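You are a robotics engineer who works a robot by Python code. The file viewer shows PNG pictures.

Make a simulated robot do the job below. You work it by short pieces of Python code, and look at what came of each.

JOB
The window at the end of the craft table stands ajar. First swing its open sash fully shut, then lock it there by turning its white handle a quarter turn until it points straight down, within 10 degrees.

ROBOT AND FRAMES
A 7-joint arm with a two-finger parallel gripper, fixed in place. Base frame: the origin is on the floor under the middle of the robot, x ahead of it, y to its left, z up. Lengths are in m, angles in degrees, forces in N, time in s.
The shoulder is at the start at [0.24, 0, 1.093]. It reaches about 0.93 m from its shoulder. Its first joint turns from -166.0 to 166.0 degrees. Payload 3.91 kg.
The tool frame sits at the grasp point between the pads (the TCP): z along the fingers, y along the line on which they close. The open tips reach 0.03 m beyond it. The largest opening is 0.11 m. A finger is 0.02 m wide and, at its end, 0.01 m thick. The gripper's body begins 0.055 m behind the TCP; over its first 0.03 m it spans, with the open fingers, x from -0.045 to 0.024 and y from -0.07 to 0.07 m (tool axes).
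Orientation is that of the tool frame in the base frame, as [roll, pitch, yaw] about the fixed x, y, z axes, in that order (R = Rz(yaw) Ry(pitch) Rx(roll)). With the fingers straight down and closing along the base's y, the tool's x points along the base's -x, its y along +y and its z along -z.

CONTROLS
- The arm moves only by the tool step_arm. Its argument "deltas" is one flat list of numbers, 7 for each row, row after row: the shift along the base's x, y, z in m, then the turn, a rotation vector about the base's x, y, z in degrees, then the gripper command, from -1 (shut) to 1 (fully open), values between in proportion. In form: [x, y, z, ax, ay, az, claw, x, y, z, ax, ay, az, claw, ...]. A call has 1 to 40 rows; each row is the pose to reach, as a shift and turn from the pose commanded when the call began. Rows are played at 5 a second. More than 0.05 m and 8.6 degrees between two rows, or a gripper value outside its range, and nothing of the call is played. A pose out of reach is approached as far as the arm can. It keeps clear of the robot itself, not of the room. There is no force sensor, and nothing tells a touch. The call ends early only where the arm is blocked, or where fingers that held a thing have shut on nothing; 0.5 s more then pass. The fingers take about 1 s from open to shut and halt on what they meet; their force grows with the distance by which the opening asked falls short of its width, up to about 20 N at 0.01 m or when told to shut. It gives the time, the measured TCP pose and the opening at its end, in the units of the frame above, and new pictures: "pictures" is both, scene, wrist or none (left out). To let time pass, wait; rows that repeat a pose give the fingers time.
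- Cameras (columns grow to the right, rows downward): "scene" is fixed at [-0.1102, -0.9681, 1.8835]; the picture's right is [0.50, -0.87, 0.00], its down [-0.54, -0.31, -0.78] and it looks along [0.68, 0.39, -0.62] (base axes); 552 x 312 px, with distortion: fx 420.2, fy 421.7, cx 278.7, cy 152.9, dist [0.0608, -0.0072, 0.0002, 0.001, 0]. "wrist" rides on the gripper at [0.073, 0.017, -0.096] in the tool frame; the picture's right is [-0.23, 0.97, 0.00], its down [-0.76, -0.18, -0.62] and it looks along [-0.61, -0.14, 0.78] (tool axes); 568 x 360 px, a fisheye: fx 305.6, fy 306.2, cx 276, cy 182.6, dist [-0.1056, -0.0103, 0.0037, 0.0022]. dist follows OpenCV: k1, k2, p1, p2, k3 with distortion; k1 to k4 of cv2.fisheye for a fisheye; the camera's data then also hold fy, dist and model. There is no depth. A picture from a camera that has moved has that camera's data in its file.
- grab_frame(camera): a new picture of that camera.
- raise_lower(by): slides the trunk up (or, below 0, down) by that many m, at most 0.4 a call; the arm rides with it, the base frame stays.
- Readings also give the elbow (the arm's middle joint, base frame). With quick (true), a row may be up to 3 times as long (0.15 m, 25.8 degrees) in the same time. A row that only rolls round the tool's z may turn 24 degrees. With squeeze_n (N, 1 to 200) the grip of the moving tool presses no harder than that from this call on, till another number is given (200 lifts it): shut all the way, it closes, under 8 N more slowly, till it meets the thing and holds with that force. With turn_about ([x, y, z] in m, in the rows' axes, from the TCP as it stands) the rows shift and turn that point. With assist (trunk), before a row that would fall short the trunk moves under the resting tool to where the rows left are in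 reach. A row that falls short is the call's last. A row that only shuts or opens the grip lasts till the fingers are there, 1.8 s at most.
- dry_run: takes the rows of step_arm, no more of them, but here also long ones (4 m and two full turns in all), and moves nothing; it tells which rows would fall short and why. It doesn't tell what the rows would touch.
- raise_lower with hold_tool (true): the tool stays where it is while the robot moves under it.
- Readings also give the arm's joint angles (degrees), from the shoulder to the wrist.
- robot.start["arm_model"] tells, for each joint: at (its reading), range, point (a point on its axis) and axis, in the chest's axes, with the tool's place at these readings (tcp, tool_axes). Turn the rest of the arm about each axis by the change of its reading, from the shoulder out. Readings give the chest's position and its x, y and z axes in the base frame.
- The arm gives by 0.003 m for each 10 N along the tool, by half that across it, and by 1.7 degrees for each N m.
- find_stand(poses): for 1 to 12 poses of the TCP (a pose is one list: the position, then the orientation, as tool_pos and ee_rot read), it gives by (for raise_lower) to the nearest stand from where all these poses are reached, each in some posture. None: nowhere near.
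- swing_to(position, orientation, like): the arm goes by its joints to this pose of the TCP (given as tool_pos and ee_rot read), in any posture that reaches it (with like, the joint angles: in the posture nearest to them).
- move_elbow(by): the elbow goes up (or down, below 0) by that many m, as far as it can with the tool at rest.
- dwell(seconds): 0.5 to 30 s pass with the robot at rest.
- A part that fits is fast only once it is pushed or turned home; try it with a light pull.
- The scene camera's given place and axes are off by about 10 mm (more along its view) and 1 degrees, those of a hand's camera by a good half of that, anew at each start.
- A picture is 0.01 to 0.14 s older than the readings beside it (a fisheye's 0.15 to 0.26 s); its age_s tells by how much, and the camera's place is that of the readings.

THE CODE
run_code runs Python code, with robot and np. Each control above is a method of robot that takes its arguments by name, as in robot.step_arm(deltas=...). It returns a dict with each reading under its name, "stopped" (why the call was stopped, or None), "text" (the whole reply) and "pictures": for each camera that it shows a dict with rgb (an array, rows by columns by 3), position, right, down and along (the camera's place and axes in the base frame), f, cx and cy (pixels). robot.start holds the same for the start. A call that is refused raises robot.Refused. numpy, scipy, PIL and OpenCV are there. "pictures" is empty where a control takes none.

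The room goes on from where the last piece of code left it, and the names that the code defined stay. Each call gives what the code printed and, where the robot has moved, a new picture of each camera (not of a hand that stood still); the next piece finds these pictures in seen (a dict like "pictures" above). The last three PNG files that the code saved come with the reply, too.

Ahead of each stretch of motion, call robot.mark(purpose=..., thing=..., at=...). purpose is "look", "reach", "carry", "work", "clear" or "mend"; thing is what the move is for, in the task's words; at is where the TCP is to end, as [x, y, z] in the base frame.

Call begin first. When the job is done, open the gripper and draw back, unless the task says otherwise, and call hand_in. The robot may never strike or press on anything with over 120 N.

Request:
begin()

```text
The code runs in /workdir/runs/start0.
clock: 0.0
tool_pos: [0.5826, -0.1837, 1.2111]
ee_rot: [-179.9, 0.1, -180.0]
grip_width: 0.1102
joint angles: [85.4, 112.1, -56.0, 102.4, -58.1, 115.2, -148.8]
elbow: [0.2962, -0.3224, 1.2436]
trunk travel left (down, up): [-0.608, 0.075]
chest position: [0.1392, 0.0001, 1.0931]
chest axes: [[1.0, 0.0, 0.0], [0.0, 1.0, 0.0], [0.0, 0.0, 1.0]]
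at 0 s; pictures: scene, wrist
```

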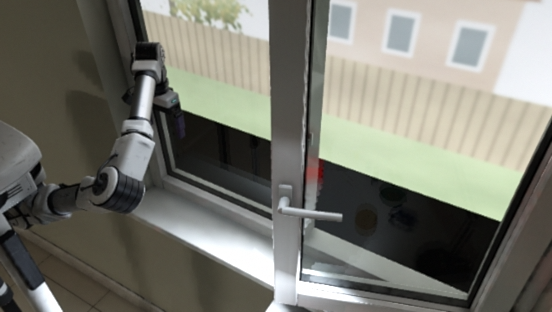

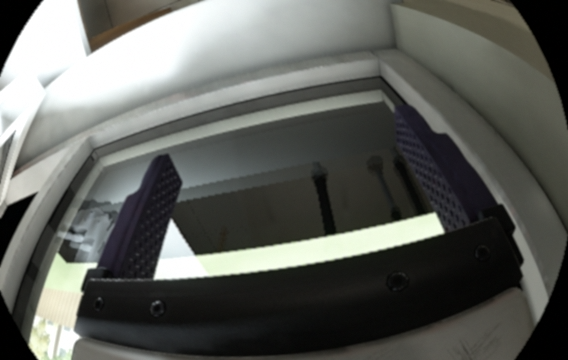

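```python
import cv2, json
from PIL import Image
s=robot.start
for k,v in s.items():
    if k!='pictures': print(k, v)
for c,p in s['pictures'].items():
    print(c,{k:v for k,v in p.items() if k!='rgb'})
    im=p['rgb']
    Image.fromarray(im).resize((im.shape[1]*3,im.shape[0]*3),Image.BICUBIC).save(f'{c}0.png')
```

```text
stopped None
text clock: 0.0
tool_pos: [0.5826, -0.1837, 1.2111]
ee_rot: [-179.9, 0.1, -180.0]
grip_width: 0.1102
joint angles: [85.4, 112.1, -56.0, 102.4, -58.1, 115.2, -148.8]
elbow: [0.2962, -0.3224, 1.2436]
trunk travel left (down, up): [-0.608, 0.075]
chest position: [0.1392, 0.0001, 1.0931]
chest axes: [[1.0, 0.0, 0.0], [0.0, 1.0, 0.0], [0.0, 0.0, 1.0]]
clock 0.0
tool_pos [0.5826, -0.1837, 1.2111]
ee_rot [-179.9, 0.1, -180.0]
grip_width 0.1102
joint angles [85.4, 112.1, -56.0, 102.4, -58.1, 115.2, -148.8]
elbow [0.2962, -0.3224, 1.2436]
trunk travel left (down, up) [-0.608, 0.075]
chest position [0.1392, 0.0001, 1.0931]
chest axes [[1.0, 0.0, 0.0], [0.0, 1.0, 0.0], [0.0, 0.0, 1.0]]
arm_model {'at': [85.44, 112.1, -55.96, 102.42, -58.05, 115.16, -148.84], 'range': [[-164.0, 164.0], [-66.0, 124.0], [-147.0, 147.0], [2.0, 147.0], [-164.0, 164.0], [-115.0, 115.0], [-172.0, 172.0]], 'point': [[0.1, 0.0, 0.1], [0.1, 0.0, 0.0], [0.108, -0.0997, 0.0406], [0.1551, -0.3228, 0.1537], [0.253, -0.2986, 0.2197], [0.4426, -0.184, 0.3238], [0.4426, -0.184, 0.2538]], 'axis': [[0.0, 0.0, -1.0], [-0.9968, -0.0795, 0.0], [0.0736, -0.9236, 0.3762], [-0.5827, 0.2663, 0.7678], [0.7745, 0.468, 0.4255], [-0.5171, 0.8559, -0.0001], [0.0004, 0.0001, -1.0]], 'slides': [False, False, False, False, False, False, False], 'tcp': [0.4426, -0.184, 0.1188], 'tool_axes': [[-1.0, 0.0004, -0.0004], [0.0004, 1.0, 0.0001], [0.0004, 0.0001, -1.0]]}
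scene {'position': array([-0.1102, -0.9681,  1.8835]), 'right': array([ 0.4972, -0.8677,  0.    ]), 'down': array([-0.5417, -0.3104, -0.7812]), 'along': array([ 0.6778,  0.3884, -0.6243]), 'f': 420.2, 'cx': 278.7, 'cy': 152.9, 'fy': 421.7, 'dist': array([ 0.0608, -0.0072,  0.0002,  0.001 ,  0.    ]), 'model': 'radial', 'age_s': 0.093}
wrist {'position': array([ 0.5098, -0.1674,  1.307 ]), 'right': array([0.2282, 0.9737, 0.    ]), 'down': array([ 0.7602, -0.1782,  0.6248]), 'along': array([ 0.6082, -0.1425, -0.7808]), 'f': 305.6, 'cx': 276.0, 'cy': 182.6, 'fy': 306.2, 'dist': array([-0.1056, -0.0103,  0.0037,  0.0022]), 'model': 'fisheye', 'age_s': 0.185}
at 0 s; pictures: scene0.png, wrist0.png
```

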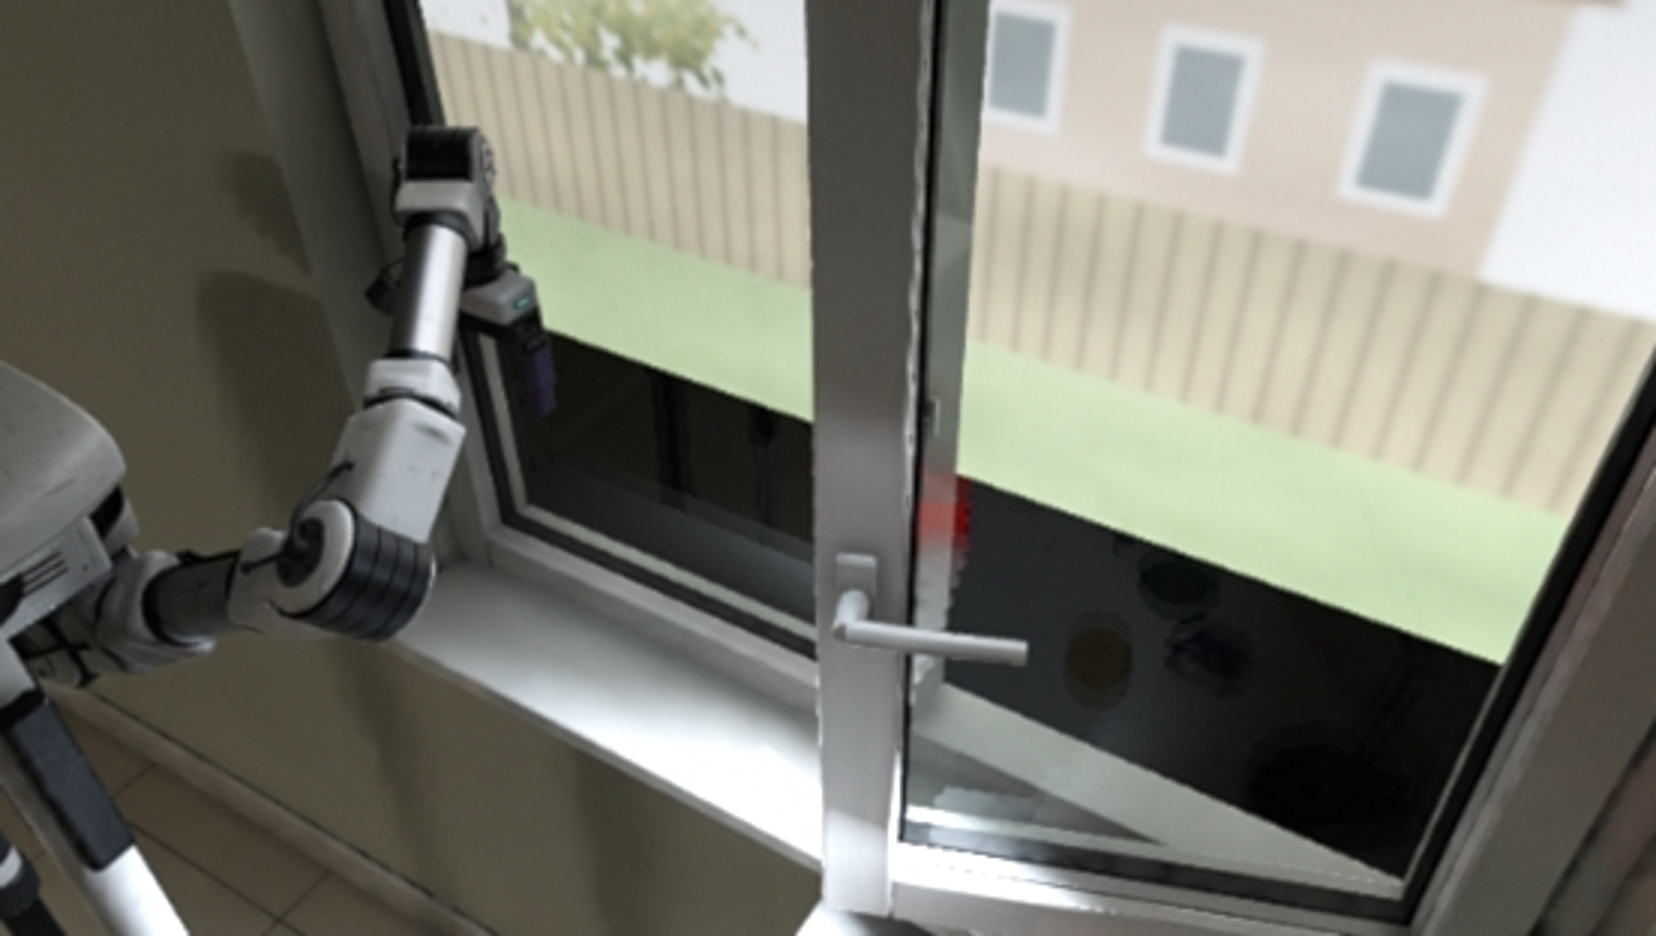

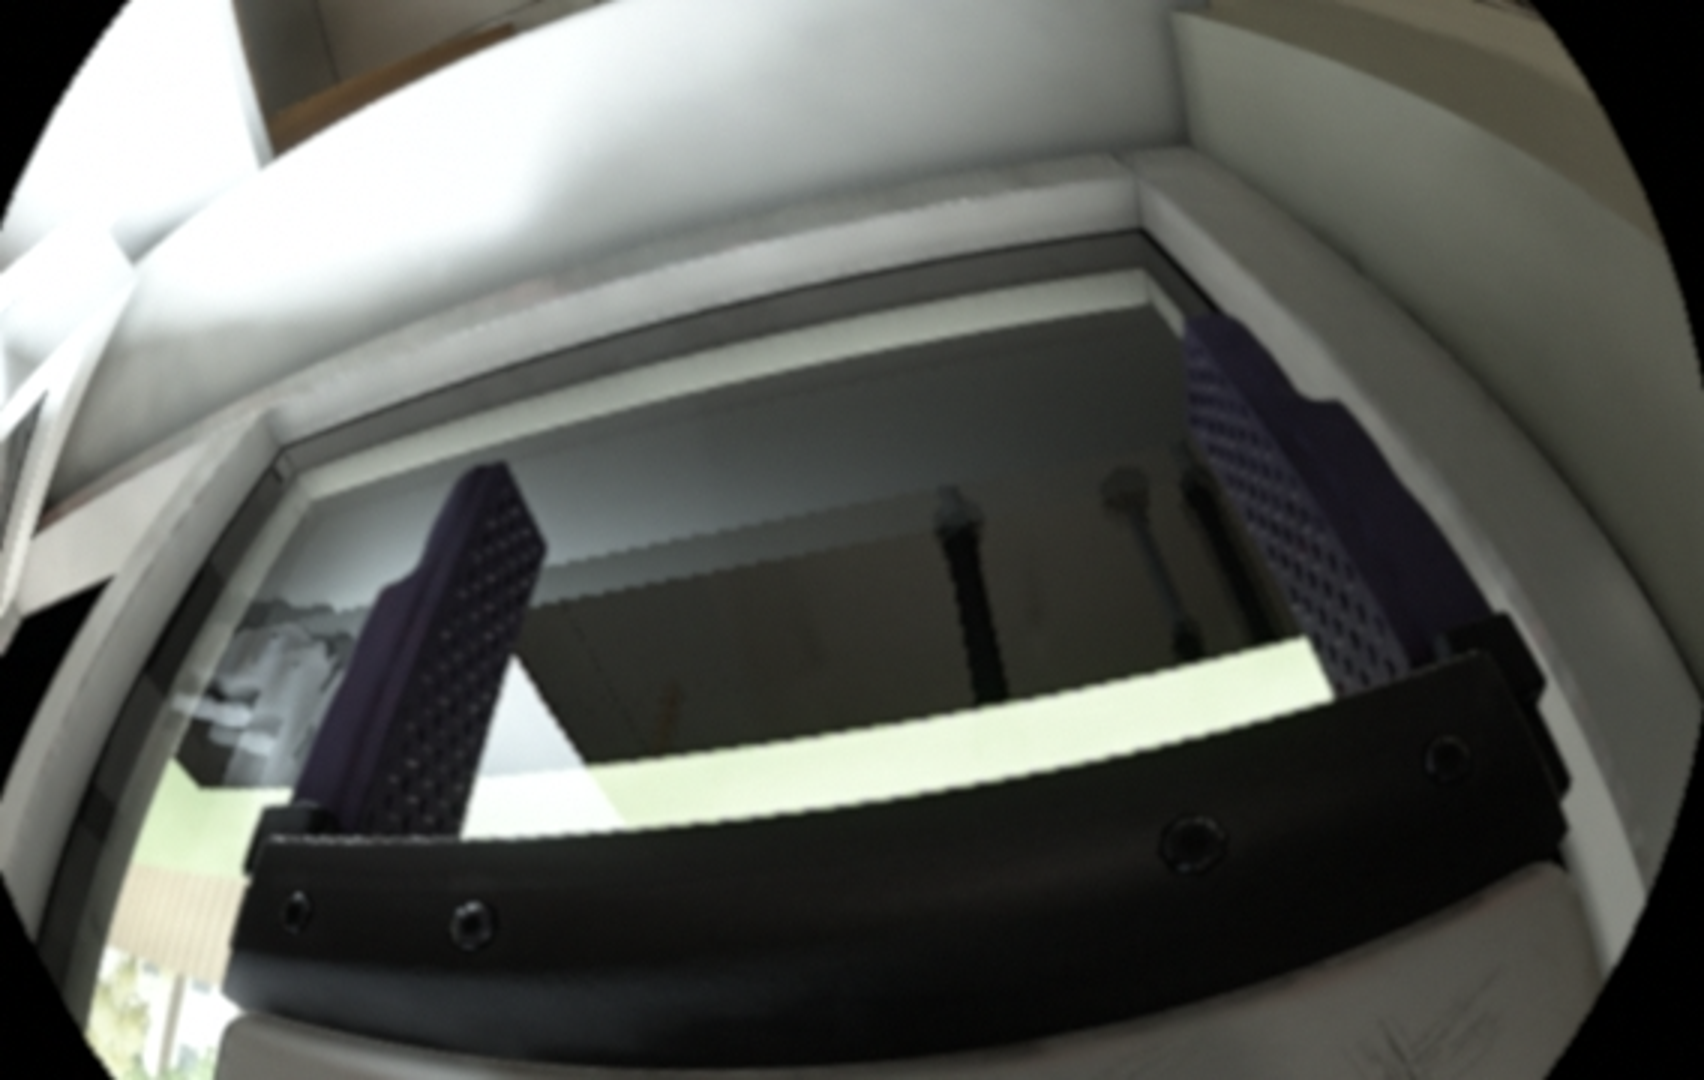

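```python
from scipy.spatial.transform import Rotation as Rot
def Kof(p): return np.array([[p['f'],0,p['cx']],[0,p['fy'],p['cy']],[0,0,1.]])
def Rof(p): return np.array([p['right'],p['down'],p['along']]).T
def ray(p,u,v):
    pt=np.array([[[u,v]]],float)
    if p['model']=='fisheye': n=cv2.fisheye.undistortPoints(pt,Kof(p),np.array(p['dist'],float))
    else: n=cv2.undistortPoints(pt,Kof(p),np.array(p['dist'],float))
    d=Rof(p)@np.array([n[0,0,0],n[0,0,1],1.]); return np.array(p['position']),d/np.linalg.norm(d)
def proj(p,X):
    X=np.atleast_2d(np.array(X,float)); c=(X-p['position'])@Rof(p)
    if p['model']=='fisheye':
        r=np.hypot(c[:,0],c[:,1]); th=np.arctan2(r,c[:,2]); k=p['dist']
        td=th*(1+k[0]*th**2+k[1]*th**4+k[2]*th**6+k[3]*th**8)
        return np.c_[p['f']*td*c[:,0]/r+p['cx'],p['fy']*td*c[:,1]/r+p['cy']]
    return cv2.projectPoints(c.reshape(-1,1,3),np.zeros(3),np.zeros(3),Kof(p),np.array(p['dist'],float))[0].reshape(-1,2)
def tri(*rs):
    A=np.zeros((3,3));b=np.zeros(3)
    for o,d in rs:
        M=np.eye(3)-np.outer(d,d);A+=M;b+=M@o
    X=np.linalg.solve(A,b)
    return X,[float(np.linalg.norm(np.cross(X-o,d))) for o,d in rs]
def hit(r,ax,val):
    o,d=r; return o+d*(val-o[ax])/d[ax]
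def crop(p,x0,y0,x1,y1,name,sc=8,gamma=1.0,step=10,pts=None):
    im=p['rgb'][y0:y1,x0:x1].astype(float)/255
    im=(im**gamma*255).astype(np.uint8)
    im=cv2.resize(im,None,fx=sc,fy=sc,interpolation=cv2.INTER_CUBIC)
    for x in range((x0//step+1)*step,x1,step):
        X=int((x-x0+.5)*sc); cv2.line(im,(X,0),(X,8),(255,255,0),1); cv2.putText(im,str(x),(X-12,20),0,.4,(255,60,60),1)
        for y in range((y0//step+1)*step,y1,step):
            cv2.circle(im,(X,int((y-y0+.5)*sc)),1,(0,255,255),-1)
    for y in range((y0//step+1)*step,y1,step):
        Y=int((y-y0+.5)*sc); cv2.line(im,(0,Y),(8,Y),(255,255,0),1); cv2.putText(im,str(y),(10,Y+4),0,.4,(255,60,60),1)
    if pts is not None:
        for u,v in pts: cv2.circle(im,(int((u-x0+.5)*sc),int((v-y0+.5)*sc)),2,(255,0,255),-1)
    Image.fromarray(im).save(name)
S0=s['pictures']['scene'];W0=s['pictures']['wrist']
crop(S0,110,140,230,240,'a.png',9,0.6)
crop(S0,250,160,370,312,'b.png',8,1)
crop(W0,0,0,140,240,'c.png',5,2)
```

```text
at 0 s; pictures: a.png, b.png, c.png
```

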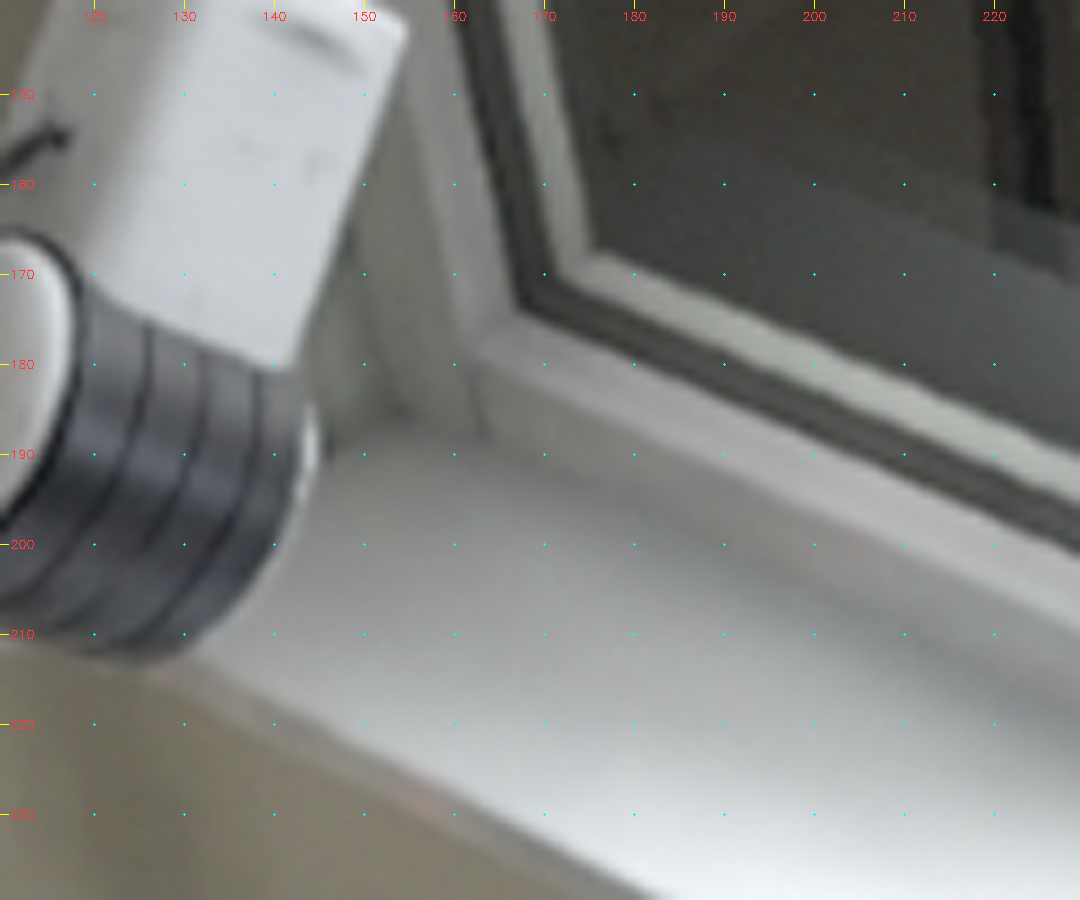

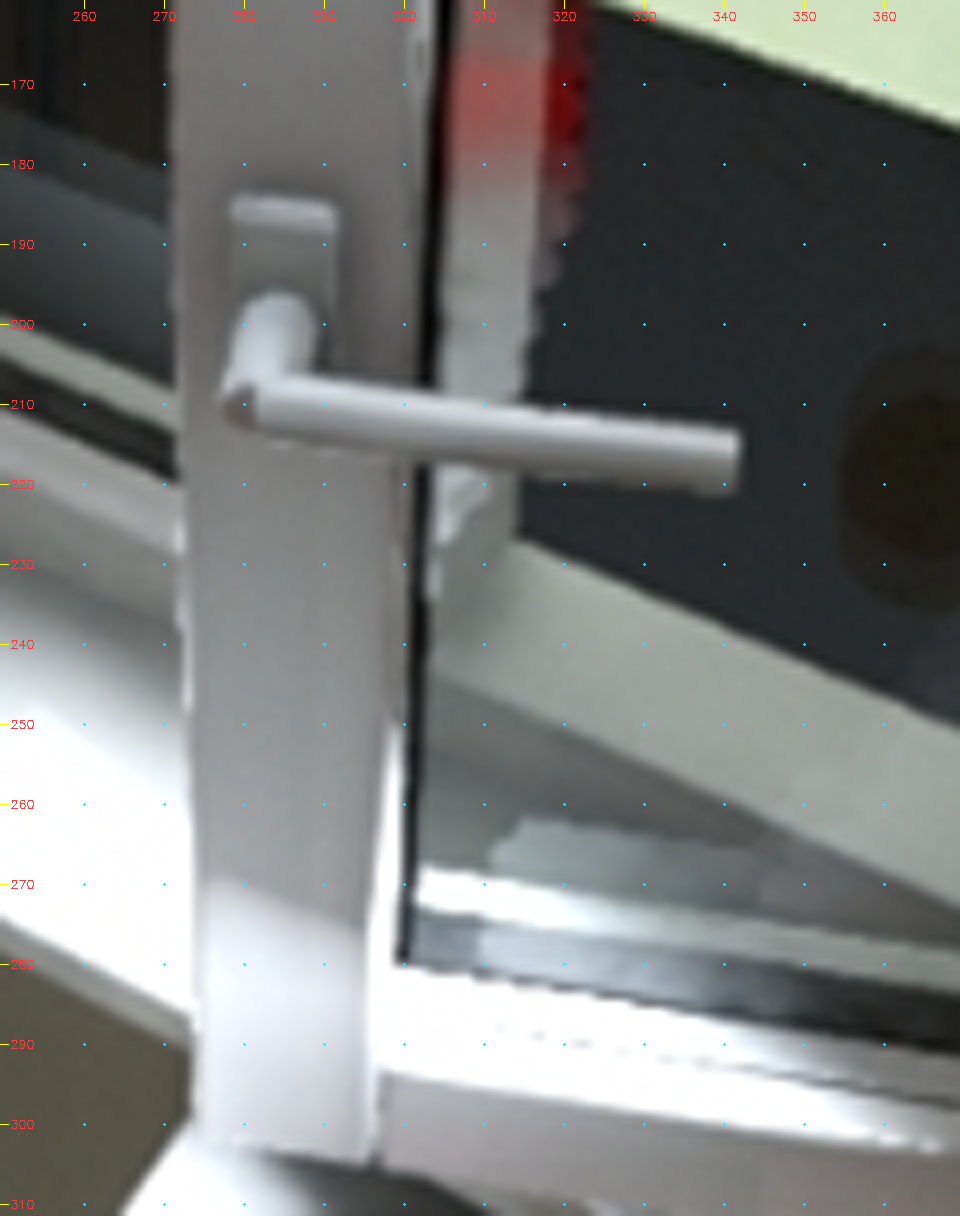

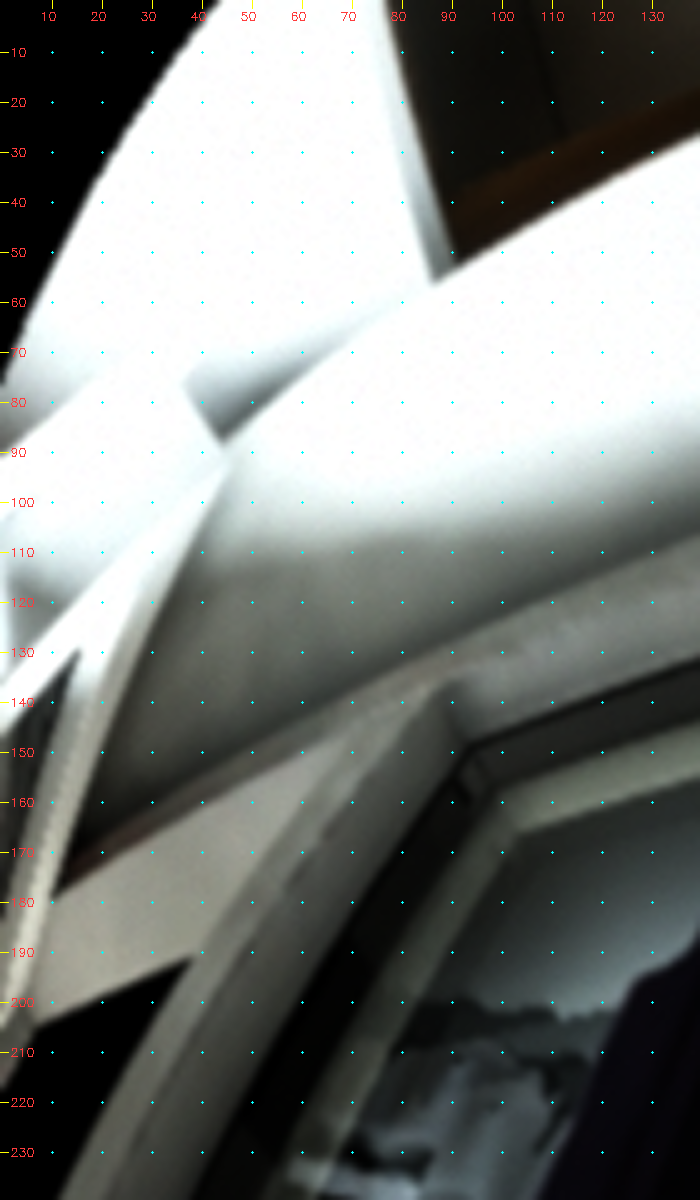

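```python
np.set_printoptions(precision=4,suppress=True)
prs={'glass corner':((167,174.5),(380.7,76.5)),'outer corner':((175.5,167.5),(382,101)),'sill corner':((154.5,185.5),(396.5,48)),'frame inner corner':((161,179),(379,58)),
'mullion outer corner of the opening':((314,227),(38,191)),'sash low corner':((274,302),(31,70))}
for k,(a,b) in prs.items(): print(k,*tri(ray(S0,*a),ray(W0,*b)))
crop(S0,420,150,552,312,'a.png',7,0.6)
crop(W0,330,0,450,120,'b.png',8,0.8)
crop(W0,0,30,100,150,'c.png',8,12)
```

```text
glass corner [ 0.688  -0.0364  0.8574] [0.0028714314850201393, 0.0028714314850200626]
outer corner [ 0.7331 -0.038   0.8578] [0.002816222932354269, 0.0028162229323543627]
sill corner [0.6585 0.0155 0.8022] [0.006788374899977852, 0.006788374899977825]
frame inner corner [ 0.6544 -0.0377  0.8623] [0.003952163065463206, 0.003952163065463025]
mullion outer corner of the opening [ 0.6453 -0.6612  0.9943] [0.020235494595008657, 0.02023549459500876]
sash low corner [ 0.4348 -0.6502  0.8868] [0.009861452897364039, 0.009861452897363801]
at 0 s; pictures: a.png, b.png, c.png
```

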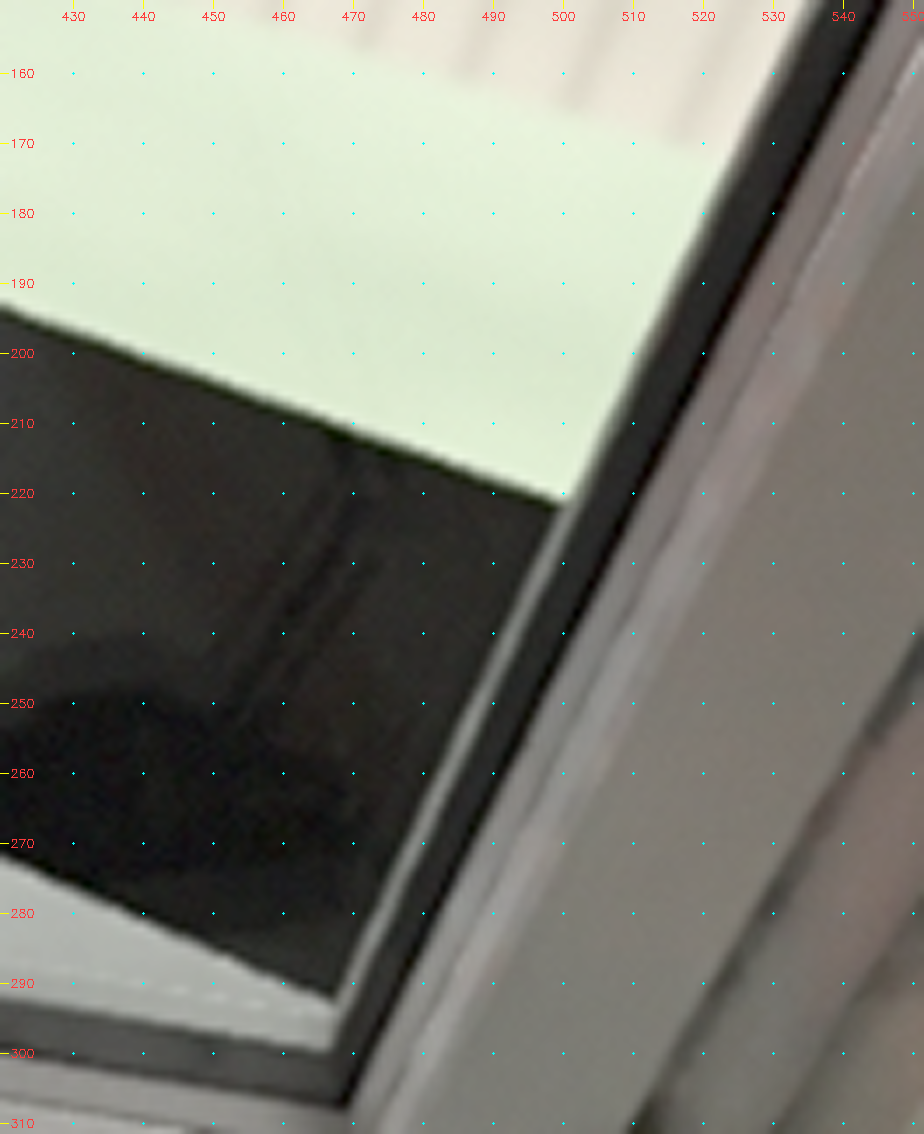

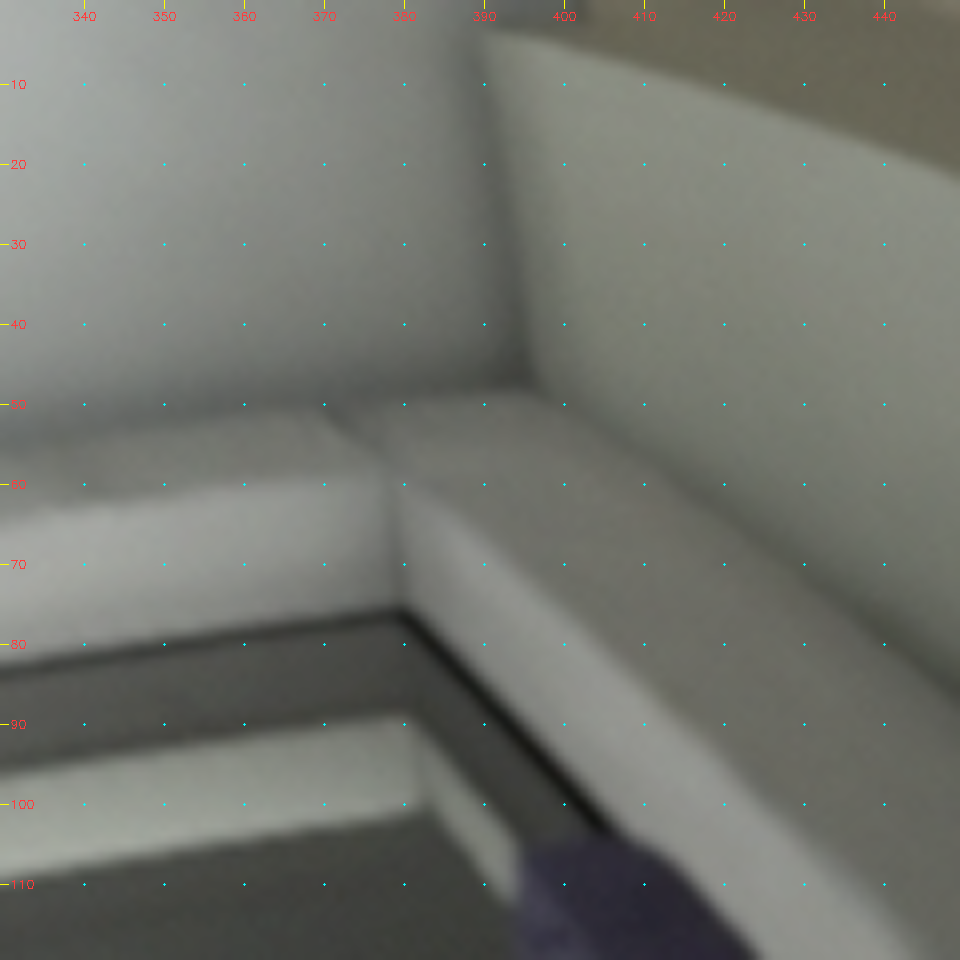

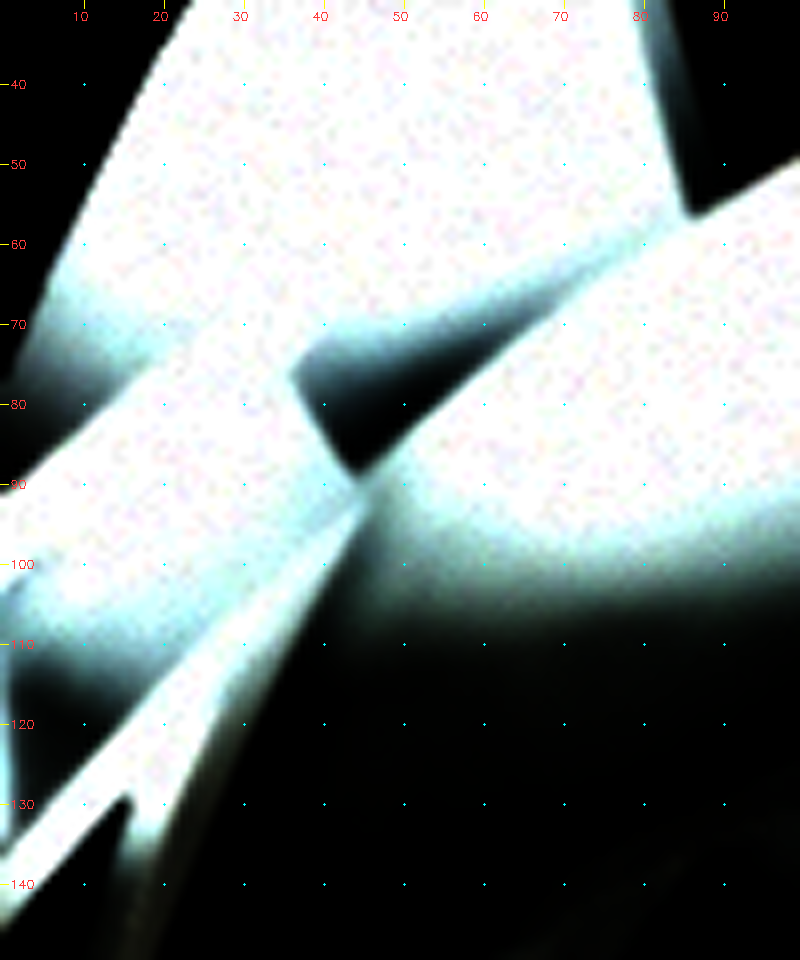

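```python
z=0.858
print('wrist: glass line',[hit(ray(W0,*q),2,z) for q in [(380.7,76.5),(94,149)]])
print('wrist: frame inner',[hit(ray(W0,*q),2,z) for q in [(379,58),(88,135),(68,147),(12,178),(38,191),(7,205)]])
print('scene: glass line',[hit(ray(S0,*q),2,z) for q in [(167,174.5),(229,201),(271,220)]])
print('scene: opening outer',[hit(ray(S0,*q),2,z) for q in [(314,227),(369,250.5),(420,271.5),(467,292.5)]])
print('scene: opening inner',[hit(ray(S0,*q),2,z) for q in [(304,243),(369,272.5)]])
print('sill edge scene',[hit(ray(S0,*q),2,.80) for q in [(135,214),(182,238),(273,286)]])
print('sill edge wrist',[hit(ray(W0,*q),2,.80) for q in [(139,27),(86,57),(44,89),(390,3),(396,48)]])
for zz in (0.83,0.84,0.85):print('sash low',[hit(ray(S0,*q),2,zz) for q in [(274,302),(297,305)]],[hit(ray(W0,*q),2,zz) for q in [(30,68),(46,91),(11,176)]])
for zz in (0.90,0.91,0.92):print('sash glass',[hit(ray(S0,*q),2,zz) for q in [(299.5,280),(369,291),(469,308),(297,293),(369,303)]],hit(ray(W0,16,129),2,zz))
```

```text
wrist: glass line [array([ 0.6852, -0.0352,  0.858 ]), array([ 0.6877, -0.5945,  0.858 ])]
wrist: frame inner [array([ 0.6524, -0.0342,  0.858 ]), array([ 0.653 , -0.5915,  0.858 ]), array([ 0.6584, -0.6704,  0.858 ]), array([ 0.6574, -1.0329,  0.858 ]), array([ 0.736, -0.909,  0.858]), array([ 0.7385, -1.2189,  0.858 ])]
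scene: glass line [array([ 0.6904, -0.038 ,  0.858 ]), array([ 0.6911, -0.3131,  0.858 ]), array([ 0.6882, -0.4817,  0.858 ])]
scene: opening outer [array([ 0.7311, -0.6161,  0.858 ]), array([ 0.7309, -0.7999,  0.858 ]), array([ 0.7337, -0.9511,  0.858 ]), array([ 0.731 , -1.0778,  0.858 ])]
scene: opening inner [array([ 0.6579, -0.6176,  0.858 ]), array([ 0.6568, -0.8269,  0.858 ])]
sill edge scene [array([ 0.5239, -0.0291,  0.8   ]), array([ 0.5212, -0.2401,  0.8   ]), array([ 0.5143, -0.5907,  0.8   ])]
sill edge wrist [array([ 0.5004, -0.4182,  0.8   ]), array([ 0.5005, -0.5603,  0.8   ]), array([ 0.503 , -0.7308,  0.8   ]), array([0.564, 0.022, 0.8  ]), array([0.6538, 0.0196, 0.8   ])]
sash low [array([ 0.4551, -0.629 ,  0.83  ]), array([ 0.4789, -0.6884,  0.83  ])] [array([ 0.4266, -0.726 ,  0.83  ]), array([ 0.5114, -0.6927,  0.83  ]), array([ 0.6582, -1.0864,  0.83  ])]
sash low [array([ 0.4498, -0.6322,  0.84  ]), array([ 0.4733, -0.691 ,  0.84  ])] [array([ 0.4284, -0.7143,  0.84  ]), array([ 0.5114, -0.6817,  0.84  ]), array([ 0.6551, -1.0671,  0.84  ])]
sash low [array([ 0.4444, -0.6354,  0.85  ]), array([ 0.4677, -0.6937,  0.85  ])] [array([ 0.4301, -0.7026,  0.85  ]), array([ 0.5114, -0.6707,  0.85  ]), array([ 0.652 , -1.0478,  0.85  ])]
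sash glass [array([ 0.5084, -0.6785,  0.9   ]), array([ 0.5709, -0.8525,  0.9   ]), array([ 0.6531, -1.0858,  0.9   ]), array([ 0.4702, -0.691 ,  0.9   ]), array([ 0.5379, -0.8645,  0.9   ])] [ 0.5351 -0.7915  0.9   ]
sash glass [array([ 0.5021, -0.6814,  0.91  ]), array([ 0.564 , -0.8537,  0.91  ]), array([ 0.6454, -1.0846,  0.91  ]), array([ 0.4643, -0.6938,  0.91  ]), array([ 0.5313, -0.8656,  0.91  ])] [ 0.5345 -0.7762  0.91  ]
sash glass [array([ 0.4958, -0.6844,  0.92  ]), array([ 0.5571, -0.8549,  0.92  ]), array([ 0.6376, -1.0834,  0.92  ]), array([ 0.4584, -0.6966,  0.92  ]), array([ 0.5247, -0.8666,  0.92  ])] [ 0.5338 -0.7608  0.92  ]
at 0 s; pictures: none, as the robot has not moved
```

```python
am=s['arm_model']
def fk(q,chest=np.array([0.1392,0.0001,1.0931])):
    R=np.eye(3);t=np.zeros(3);pts=[]
    for i in range(7):
        a=np.array(am['axis'][i]);a=a/np.linalg.norm(a);p=np.array(am['point'][i])
        pts.append(R@p+t+chest)
        Ri=Rot.from_rotvec(a*np.radians(q[i]-am['at'][i])).as_matrix()
        t=t+R@(p-Ri@p);R=R@Ri
    return R@np.array(am['tcp'])+t+chest,R@np.array(am['tool_axes']).T,np.array(pts)
print(fk(s['joint angles']))
tp=np.array(s['tool_pos']);Rt=Rot.from_euler('xyz',s['ee_rot'],degrees=True).as_matrix()
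P=[tp+Rt@np.array([x,y,.03]) for x in(-.01,.01) for y in(-.055,-.065,.055,.065)]
print(proj(S0,P),proj(W0,P))
crop(S0,110,30,210,150,'a.png',8,0.5,pts=list(proj(S0,P))+list(proj(S0,fk(s['joint angles'])[2])))
crop(W0,100,80,470,240,'b.png',4,0.6,step=20,pts=proj(W0,P))
crop(S0,250,0,350,170,'c.png',6,0.8)
```

```text
(array([ 0.582 , -0.184 ,  1.2117]), array([[-1.    ,  0.0013, -0.0003],
       [ 0.0013,  1.    , -0.0008],
       [ 0.0003, -0.0008, -1.    ]]), array([[ 0.2392,  0.0001,  1.1931],
       [ 0.2392,  0.0001,  1.0931],
       [ 0.2473, -0.0996,  1.1337],
       [ 0.2945, -0.3227,  1.2468],
       [ 0.3925, -0.2985,  1.3127],
       [ 0.5821, -0.1838,  1.4167],
       [ 0.5821, -0.1839,  1.3467]]))
[[179.0306 132.2528]
 [181.784  133.2833]
 [149.782  121.3112]
 [147.213  120.3506]
 [174.3287 135.8911]
 [177.1003 136.9451]
 [144.8954 124.7052]
 [142.311  123.7236]] [[182.738  177.2556]
 [167.4902 180.6181]
 [388.0754 137.6846]
 [405.4458 134.8362]
 [168.2528 147.1222]
 [152.6628 151.5001]
 [386.1145 102.2739]
 [404.5484  99.8807]]
at 0 s; pictures: a.png, b.png, c.png
```

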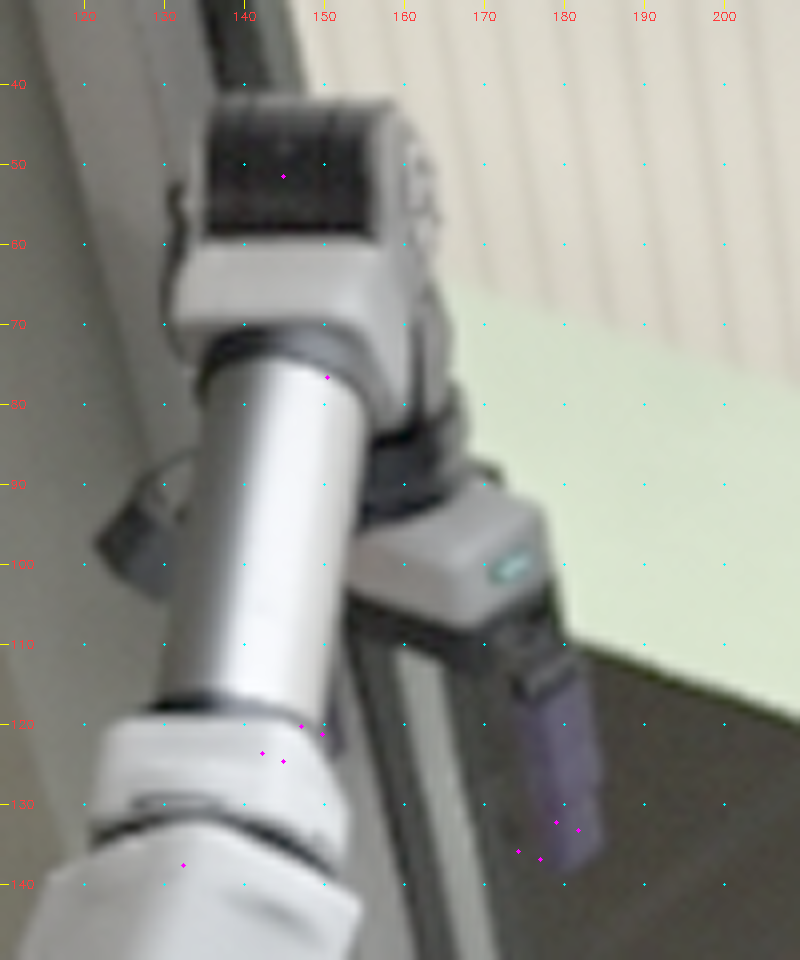

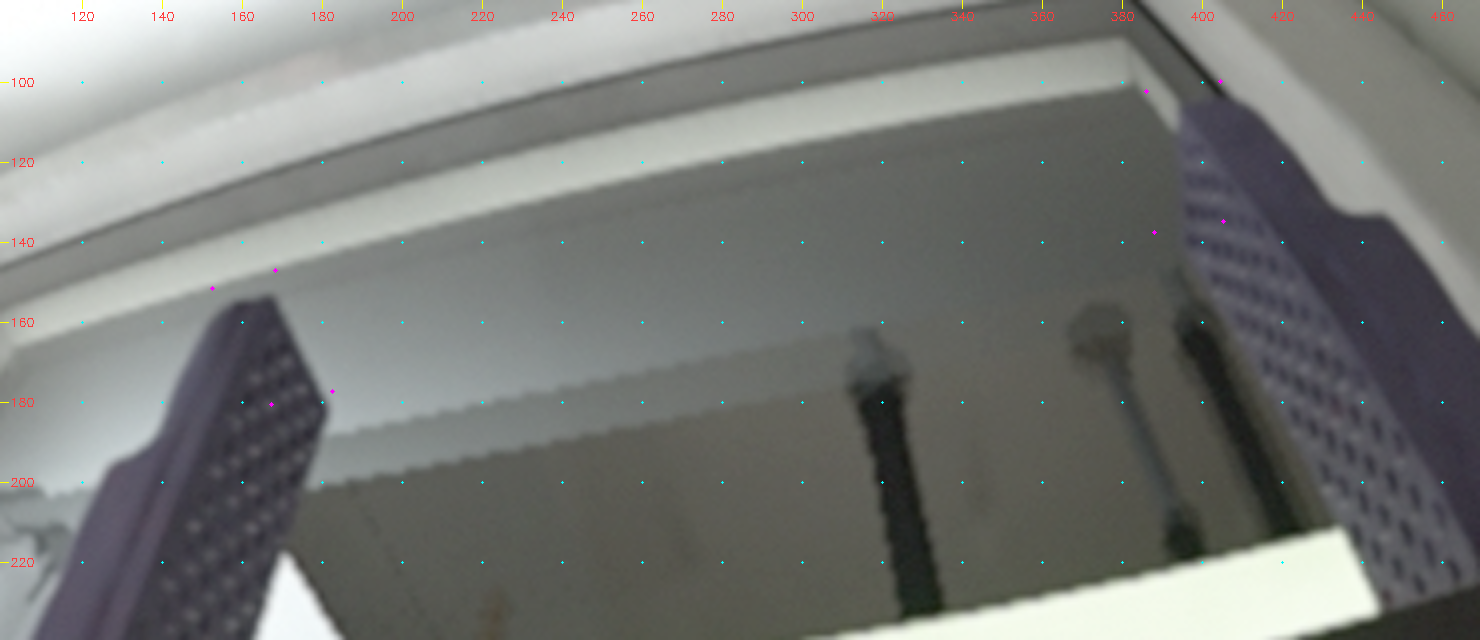

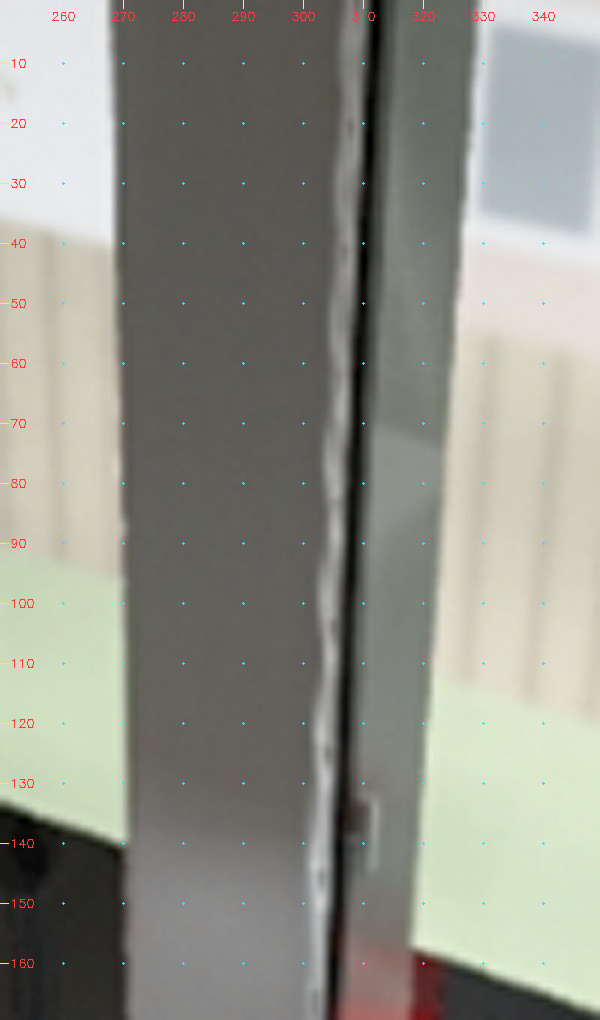

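```python
from scipy.optimize import least_squares
print(proj(W0,hit(ray(W0,68,147),2,.858)),proj(W0,hit(ray(W0,12,178),2,.858)))
def adj(p,d):
    q=dict(p);R=Rof(p);u,_,vt=np.linalg.svd(R);R=u@vt
    q['position']=np.array(p['position'])+R@d[:3];R=R@Rot.from_rotvec(d[3:6]).as_matrix()
    q['right'],q['down'],q['along']=R.T;return q
def lres(p,uv,X,D):
    o,d=ray(p,*uv);n=np.cross(X-o,D);n/=np.linalg.norm(n);return float(n@d)*p['f']
EX,EY,EZ=np.eye(3)
def res0(v):
    S=adj(S0,v[:6]);W=adj(W0,v[6:12]);xf,xg,xo,zf,yL,y1,y2,yaw,zs,yr=v[12:22]
    Rw=Rot.from_rotvec([0,0,yaw]).as_matrix();c=np.array([.655,-.6,0])
    T=lambda *a:Rw@(np.array(a)-c)+c
    ey=Rw@EY;r=[]
    for X,a,b in [(T(xg,yL,zf),(167,174.5),(380,75.3)),(T(xo,yL,zf),(175.5,167.5),(382.5,100.5)),(T(xf,yL,zf),(161,179),(378.5,59)),(T(xf,yr,zs),(154.5,185.5),(396.5,48)),(T(xf,yL,zs),(163.5,188.5),(370,50.5))]:
        r+=list(proj(S,X)[0]-a)+list(proj(W,X)[0]-b)
    for X,b in [(T(xg,y1,zf),(93,148.5)),(T(xf,y1,zf),(88,135)),(T(xo,y1,zf),(103,166)),(T(xf,y2,zf),(68,147))]: r+=list(proj(W,X)[0]-b)
    r+=list(proj(S,T(xo,y2,zf))[0]-(314,227))
    for uv in [(229,201),(271,220)]: r.append(lres(S,uv,T(xg,0,zf),ey))
    for uv in [(369,250.5),(420,271.5),(467,292.5),(229,190)]: r.append(lres(S,uv,T(xo,0,zf),ey))
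    for uv in [(304,243),(369,272.5),(229,209.5)]: r.append(lres(S,uv,T(xf,0,zf),ey))
    for uv in [(329,1),(323.5,70),(318.5,150)]: r.append(lres(S,uv,T(xo,y2,zf),EZ))
    for uv in [(134.3,30),(160,140)]: r.append(lres(S,uv,T(xg,yL,zf),EZ))
    for uv in [(12,178)]: r.append(lres(W,uv,T(xf,0,zf),ey))
    for uv in [(38,191),(7,205)]: r.append(lres(W,uv,T(xo,0,zf),ey))
    for uv in [(38,191),(11.5,239)]: r.append(lres(W,uv,T(xf,y2,zf),EZ))
    for uv in [(37,239)]: r.append(lres(W,uv,T(xg,y1,zf),EZ))
    o,d=ray(S,469,308);r.append(lres(S,(547,150),o+d,EZ))
    o,d=ray(S,273.8,295);r.append(lres(S,(267.8,1),o+d,EZ))
    for X,b in [((.009,-.055,.029),(167.5,153.5)),((-.009,-.055,.029),(181.5,182)),((.009,.055,.029),(394,107)),((-.009,.055,.029),(395,141))]:
        r+=list((proj(W,tp+Rt@np.array(X))[0]-b)/2.5)
    r+=list(proj(S,tp+Rt@np.array([0,-.063,.029]))[0]-(182.5,136.5))
    r+=list(v[:3]/[.007,.007,.012])+list(v[3:6]/np.radians(.7))+list(v[6:9]/.005)+list(v[9:12]/np.radians(.45))
    return np.array(r)
v0=np.r_[np.zeros(12),.655,.688,.733,.858,-.036,-.58,-.64,0,.8,.02]
sol=least_squares(res0,v0,x_scale=.01);v=sol.x
print(v[:3],np.degrees(v[3:6]),v[6:9],np.degrees(v[9:12]),v[12:]);print(np.round(sol.fun,1))
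```

```text
[[ 67.9671 146.9821]] [[ 11.967  177.9915]]
[ 0.0026 -0.0005 -0.002 ] [ 0.4648 -0.5205 -0.0991] [-0.0021 -0.003   0.0051] [-0.1215  0.1382  0.5299] [ 0.6417  0.6681  0.7111  0.8946 -0.0476 -0.5529 -0.612  -0.0024  0.8463
  0.0011]
[-0.2 -0.1  0.5 -0.3 -0.5  0.2  0.5  0.1  0.7 -0.3 -0.  -0.3 -0.6 -1.3
 -0.4  0.3  0.5  0.3 -1.1  0.2  0.5 -0.2 -0.4  1.9  0.3  0.4  1.9 -1.6
 -0.5 -0.4  0.4 -0.1 -0.1  0.8  0.2  0.5 -0.7 -0.8 -0.8 -0.3 -0.8 -0.2
  0.3  0.8 -0.5  0.1  0.2 -1.3 -1.4  0.7  1.1 -0.2  0.1  0.6  0.1  0.3
 -0.1  0.1  0.1 -0.4 -0.3  1.6  0.4 -0.1 -0.2  0.7 -0.7 -0.1 -0.4 -0.6
  1.  -0.3  0.3  1.2]
at 0 s; pictures: none, as the robot has not moved
```

```python
dS=v[:6].copy();dW=v[6:12].copy();S=adj(S0,dS);W=adj(W0,dW)
print('low corner',tri(ray(S,274,302),ray(W,30,68)))
print('outer inner corner',tri(ray(S,301.5,267.5),ray(W,16,129)))
for zz in (0.87,0.88,0.89):print('sash low',[hit(ray(S,*q),2,zz) for q in [(274,302),(297,305)]],[hit(ray(W,*q),2,zz) for q in [(30,68),(46,91),(11,176)]])
for zz in (0.94,0.95,0.96):print('sash glass',[hit(ray(S,*q),2,zz) for q in [(299.5,280),(469,308),(297,293),(369,303),(301.5,267.5),(467,294.5)]],hit(ray(W,16,129),2,zz))
def hitp(r,X,n):
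    o,d=r;return o+d*((X-o)@n)/(d@n)
a=np.radians(19.5);n=np.array([np.cos(a),-np.sin(a),0])
X=hit(ray(S,297,293),2,.955)
for nm,q,off in [('left edge',(271,200),0),('inner edge',(299,200),0),('plate top l',(278.5,184),0),('plate top r',(291.5,185),0),('neck base',(284.5,200.5),.012),('right edge',(510,310),0),('right edge',(551,241),0)]:
    print(nm,hitp(ray(S,*q),X-n*off,n))
for off in (.04,.05,.06):print(off,[hitp(ray(S,*q),X-n*off,n) for q in [(281.5,209.5),(342,217),(342,213),(341.5,221.5)]])
```

```text
low corner (array([ 0.434 , -0.6387,  0.8908]), [0.005198379021288304, 0.005198379021288422])
outer inner corner (array([ 0.5221, -0.6735,  0.9621]), [0.008485562544159634, 0.008485562544159768])
sash low [array([ 0.4399, -0.6301,  0.87  ]), array([ 0.4632, -0.6876,  0.87  ])] [array([ 0.4345, -0.6667,  0.87  ]), array([ 0.5106, -0.6379,  0.87  ]), array([ 0.6397, -0.9879,  0.87  ])]
sash low [array([ 0.4345, -0.6335,  0.88  ]), array([ 0.4576, -0.6904,  0.88  ])] [array([ 0.4362, -0.6552,  0.88  ]), array([ 0.5106, -0.627 ,  0.88  ]), array([ 0.6367, -0.9689,  0.88  ])]
sash low [array([ 0.4291, -0.6368,  0.89  ]), array([ 0.4519, -0.6931,  0.89  ])] [array([ 0.438 , -0.6437,  0.89  ]), array([ 0.5106, -0.6162,  0.89  ]), array([ 0.6337, -0.95  ,  0.89  ])]
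sash glass [array([ 0.4901, -0.6789,  0.94  ]), array([ 0.6313, -1.071 ,  0.94  ]), array([ 0.4531, -0.6913,  0.94  ]), array([ 0.5192, -0.8585,  0.94  ]), array([ 0.5272, -0.6653,  0.94  ]), array([ 0.6674, -1.0598,  0.94  ])] [ 0.5307 -0.7153  0.94  ]
sash glass [array([ 0.4837, -0.682 ,  0.95  ]), array([ 0.6234, -1.07  ,  0.95  ]), array([ 0.4471, -0.6943,  0.95  ]), array([ 0.5126, -0.8597,  0.95  ]), array([ 0.5204, -0.6685,  0.95  ]), array([ 0.6592, -1.0589,  0.95  ])] [ 0.5301 -0.7002  0.95  ]
sash glass [array([ 0.4774, -0.6851,  0.96  ]), array([ 0.6156, -1.0689,  0.96  ]), array([ 0.4412, -0.6972,  0.96  ]), array([ 0.5059, -0.8609,  0.96  ]), array([ 0.5137, -0.6718,  0.96  ]), array([ 0.651 , -1.0579,  0.96  ])] [ 0.5295 -0.6851  0.96  ]
left edge [ 0.4764 -0.6048  1.2054]
inner edge [ 0.4455 -0.6919  1.2747]
plate top l [ 0.4673 -0.6304  1.2735]
plate top r [ 0.4534 -0.6695  1.2996]
neck base [ 0.4448 -0.6581  1.2572]
right edge [ 0.3117 -1.0698  1.3784]
right edge [ 0.3116 -1.0702  1.5142]
0.04 [array([ 0.4107, -0.6705,  1.267 ]), array([ 0.3592, -0.8158,  1.3703]), array([ 0.3596, -0.8149,  1.3789]), array([ 0.3592, -0.8159,  1.3596])]
0.05 [array([ 0.3974, -0.6782,  1.2828]), array([ 0.3472, -0.8198,  1.3835]), array([ 0.3475, -0.8189,  1.3919]), array([ 0.3472, -0.8199,  1.3731])]
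0.06 [array([ 0.384 , -0.6859,  1.2986]), array([ 0.3352, -0.8238,  1.3967]), array([ 0.3355, -0.8229,  1.4048]), array([ 0.3351, -0.8239,  1.3865])]
at 0 s; pictures: none, as the robot has not moved
```

```python
a=np.radians(20.5);n=np.array([np.cos(a),np.sin(a),0])
X=hit(ray(S,297,293),2,.952)
for nm,q,off in [('left edge',(271,200),0),('inner edge',(299,200),0),('plate top l',(278.5,184),0),('plate top r',(291.5,185),0),('neck base',(284,200.5),.012),('right edge',(510,310),0),('right edge',(551,241),0),('right inner edge',(476,310),0)]:
    print(nm,hitp(ray(S,*q),X-n*off,n))
for off in (.04,.05,.06):print(off,[hitp(ray(S,*q),X-n*off,n) for q in [(281.5,209.5),(342,217),(342,213),(341.5,221.5)]])
print(hit(ray(S,531,310),0,.642),hit(ray(S,514,305),0,.642))
crop(S0,265,175,355,230,'a.png',14,0.8,step=5)
```

```text
left edge [ 0.4244 -0.6373  1.2657]
inner edge [ 0.445  -0.6922  1.2753]
plate top l [ 0.4301 -0.6523  1.313 ]
plate top r [ 0.4393 -0.6771  1.3143]
neck base [ 0.4235 -0.669   1.2807]
right edge [ 0.6125 -1.1402  1.0169]
right edge [ 0.6128 -1.1411  1.249 ]
right inner edge [ 0.5897 -1.0794  0.9968]
0.04 [array([ 0.3971, -0.6783,  1.2832]), array([ 0.4386, -0.7895,  1.2831]), array([ 0.4383, -0.7887,  1.294 ]), array([ 0.4387, -0.7896,  1.2705])]
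0.05 [array([ 0.3883, -0.6834,  1.2936]), array([ 0.4291, -0.7927,  1.2936]), array([ 0.4288, -0.7918,  1.3042]), array([ 0.4292, -0.7928,  1.2812])]
0.06 [array([ 0.3795, -0.6885,  1.304 ]), array([ 0.4196, -0.7958,  1.304 ]), array([ 0.4193, -0.795 ,  1.3145]), array([ 0.4197, -0.7959,  1.2918])]
[ 0.642  -1.1806  1.0102] [ 0.642  -1.1489  1.0032]
at 0 s; pictures: a.png
```

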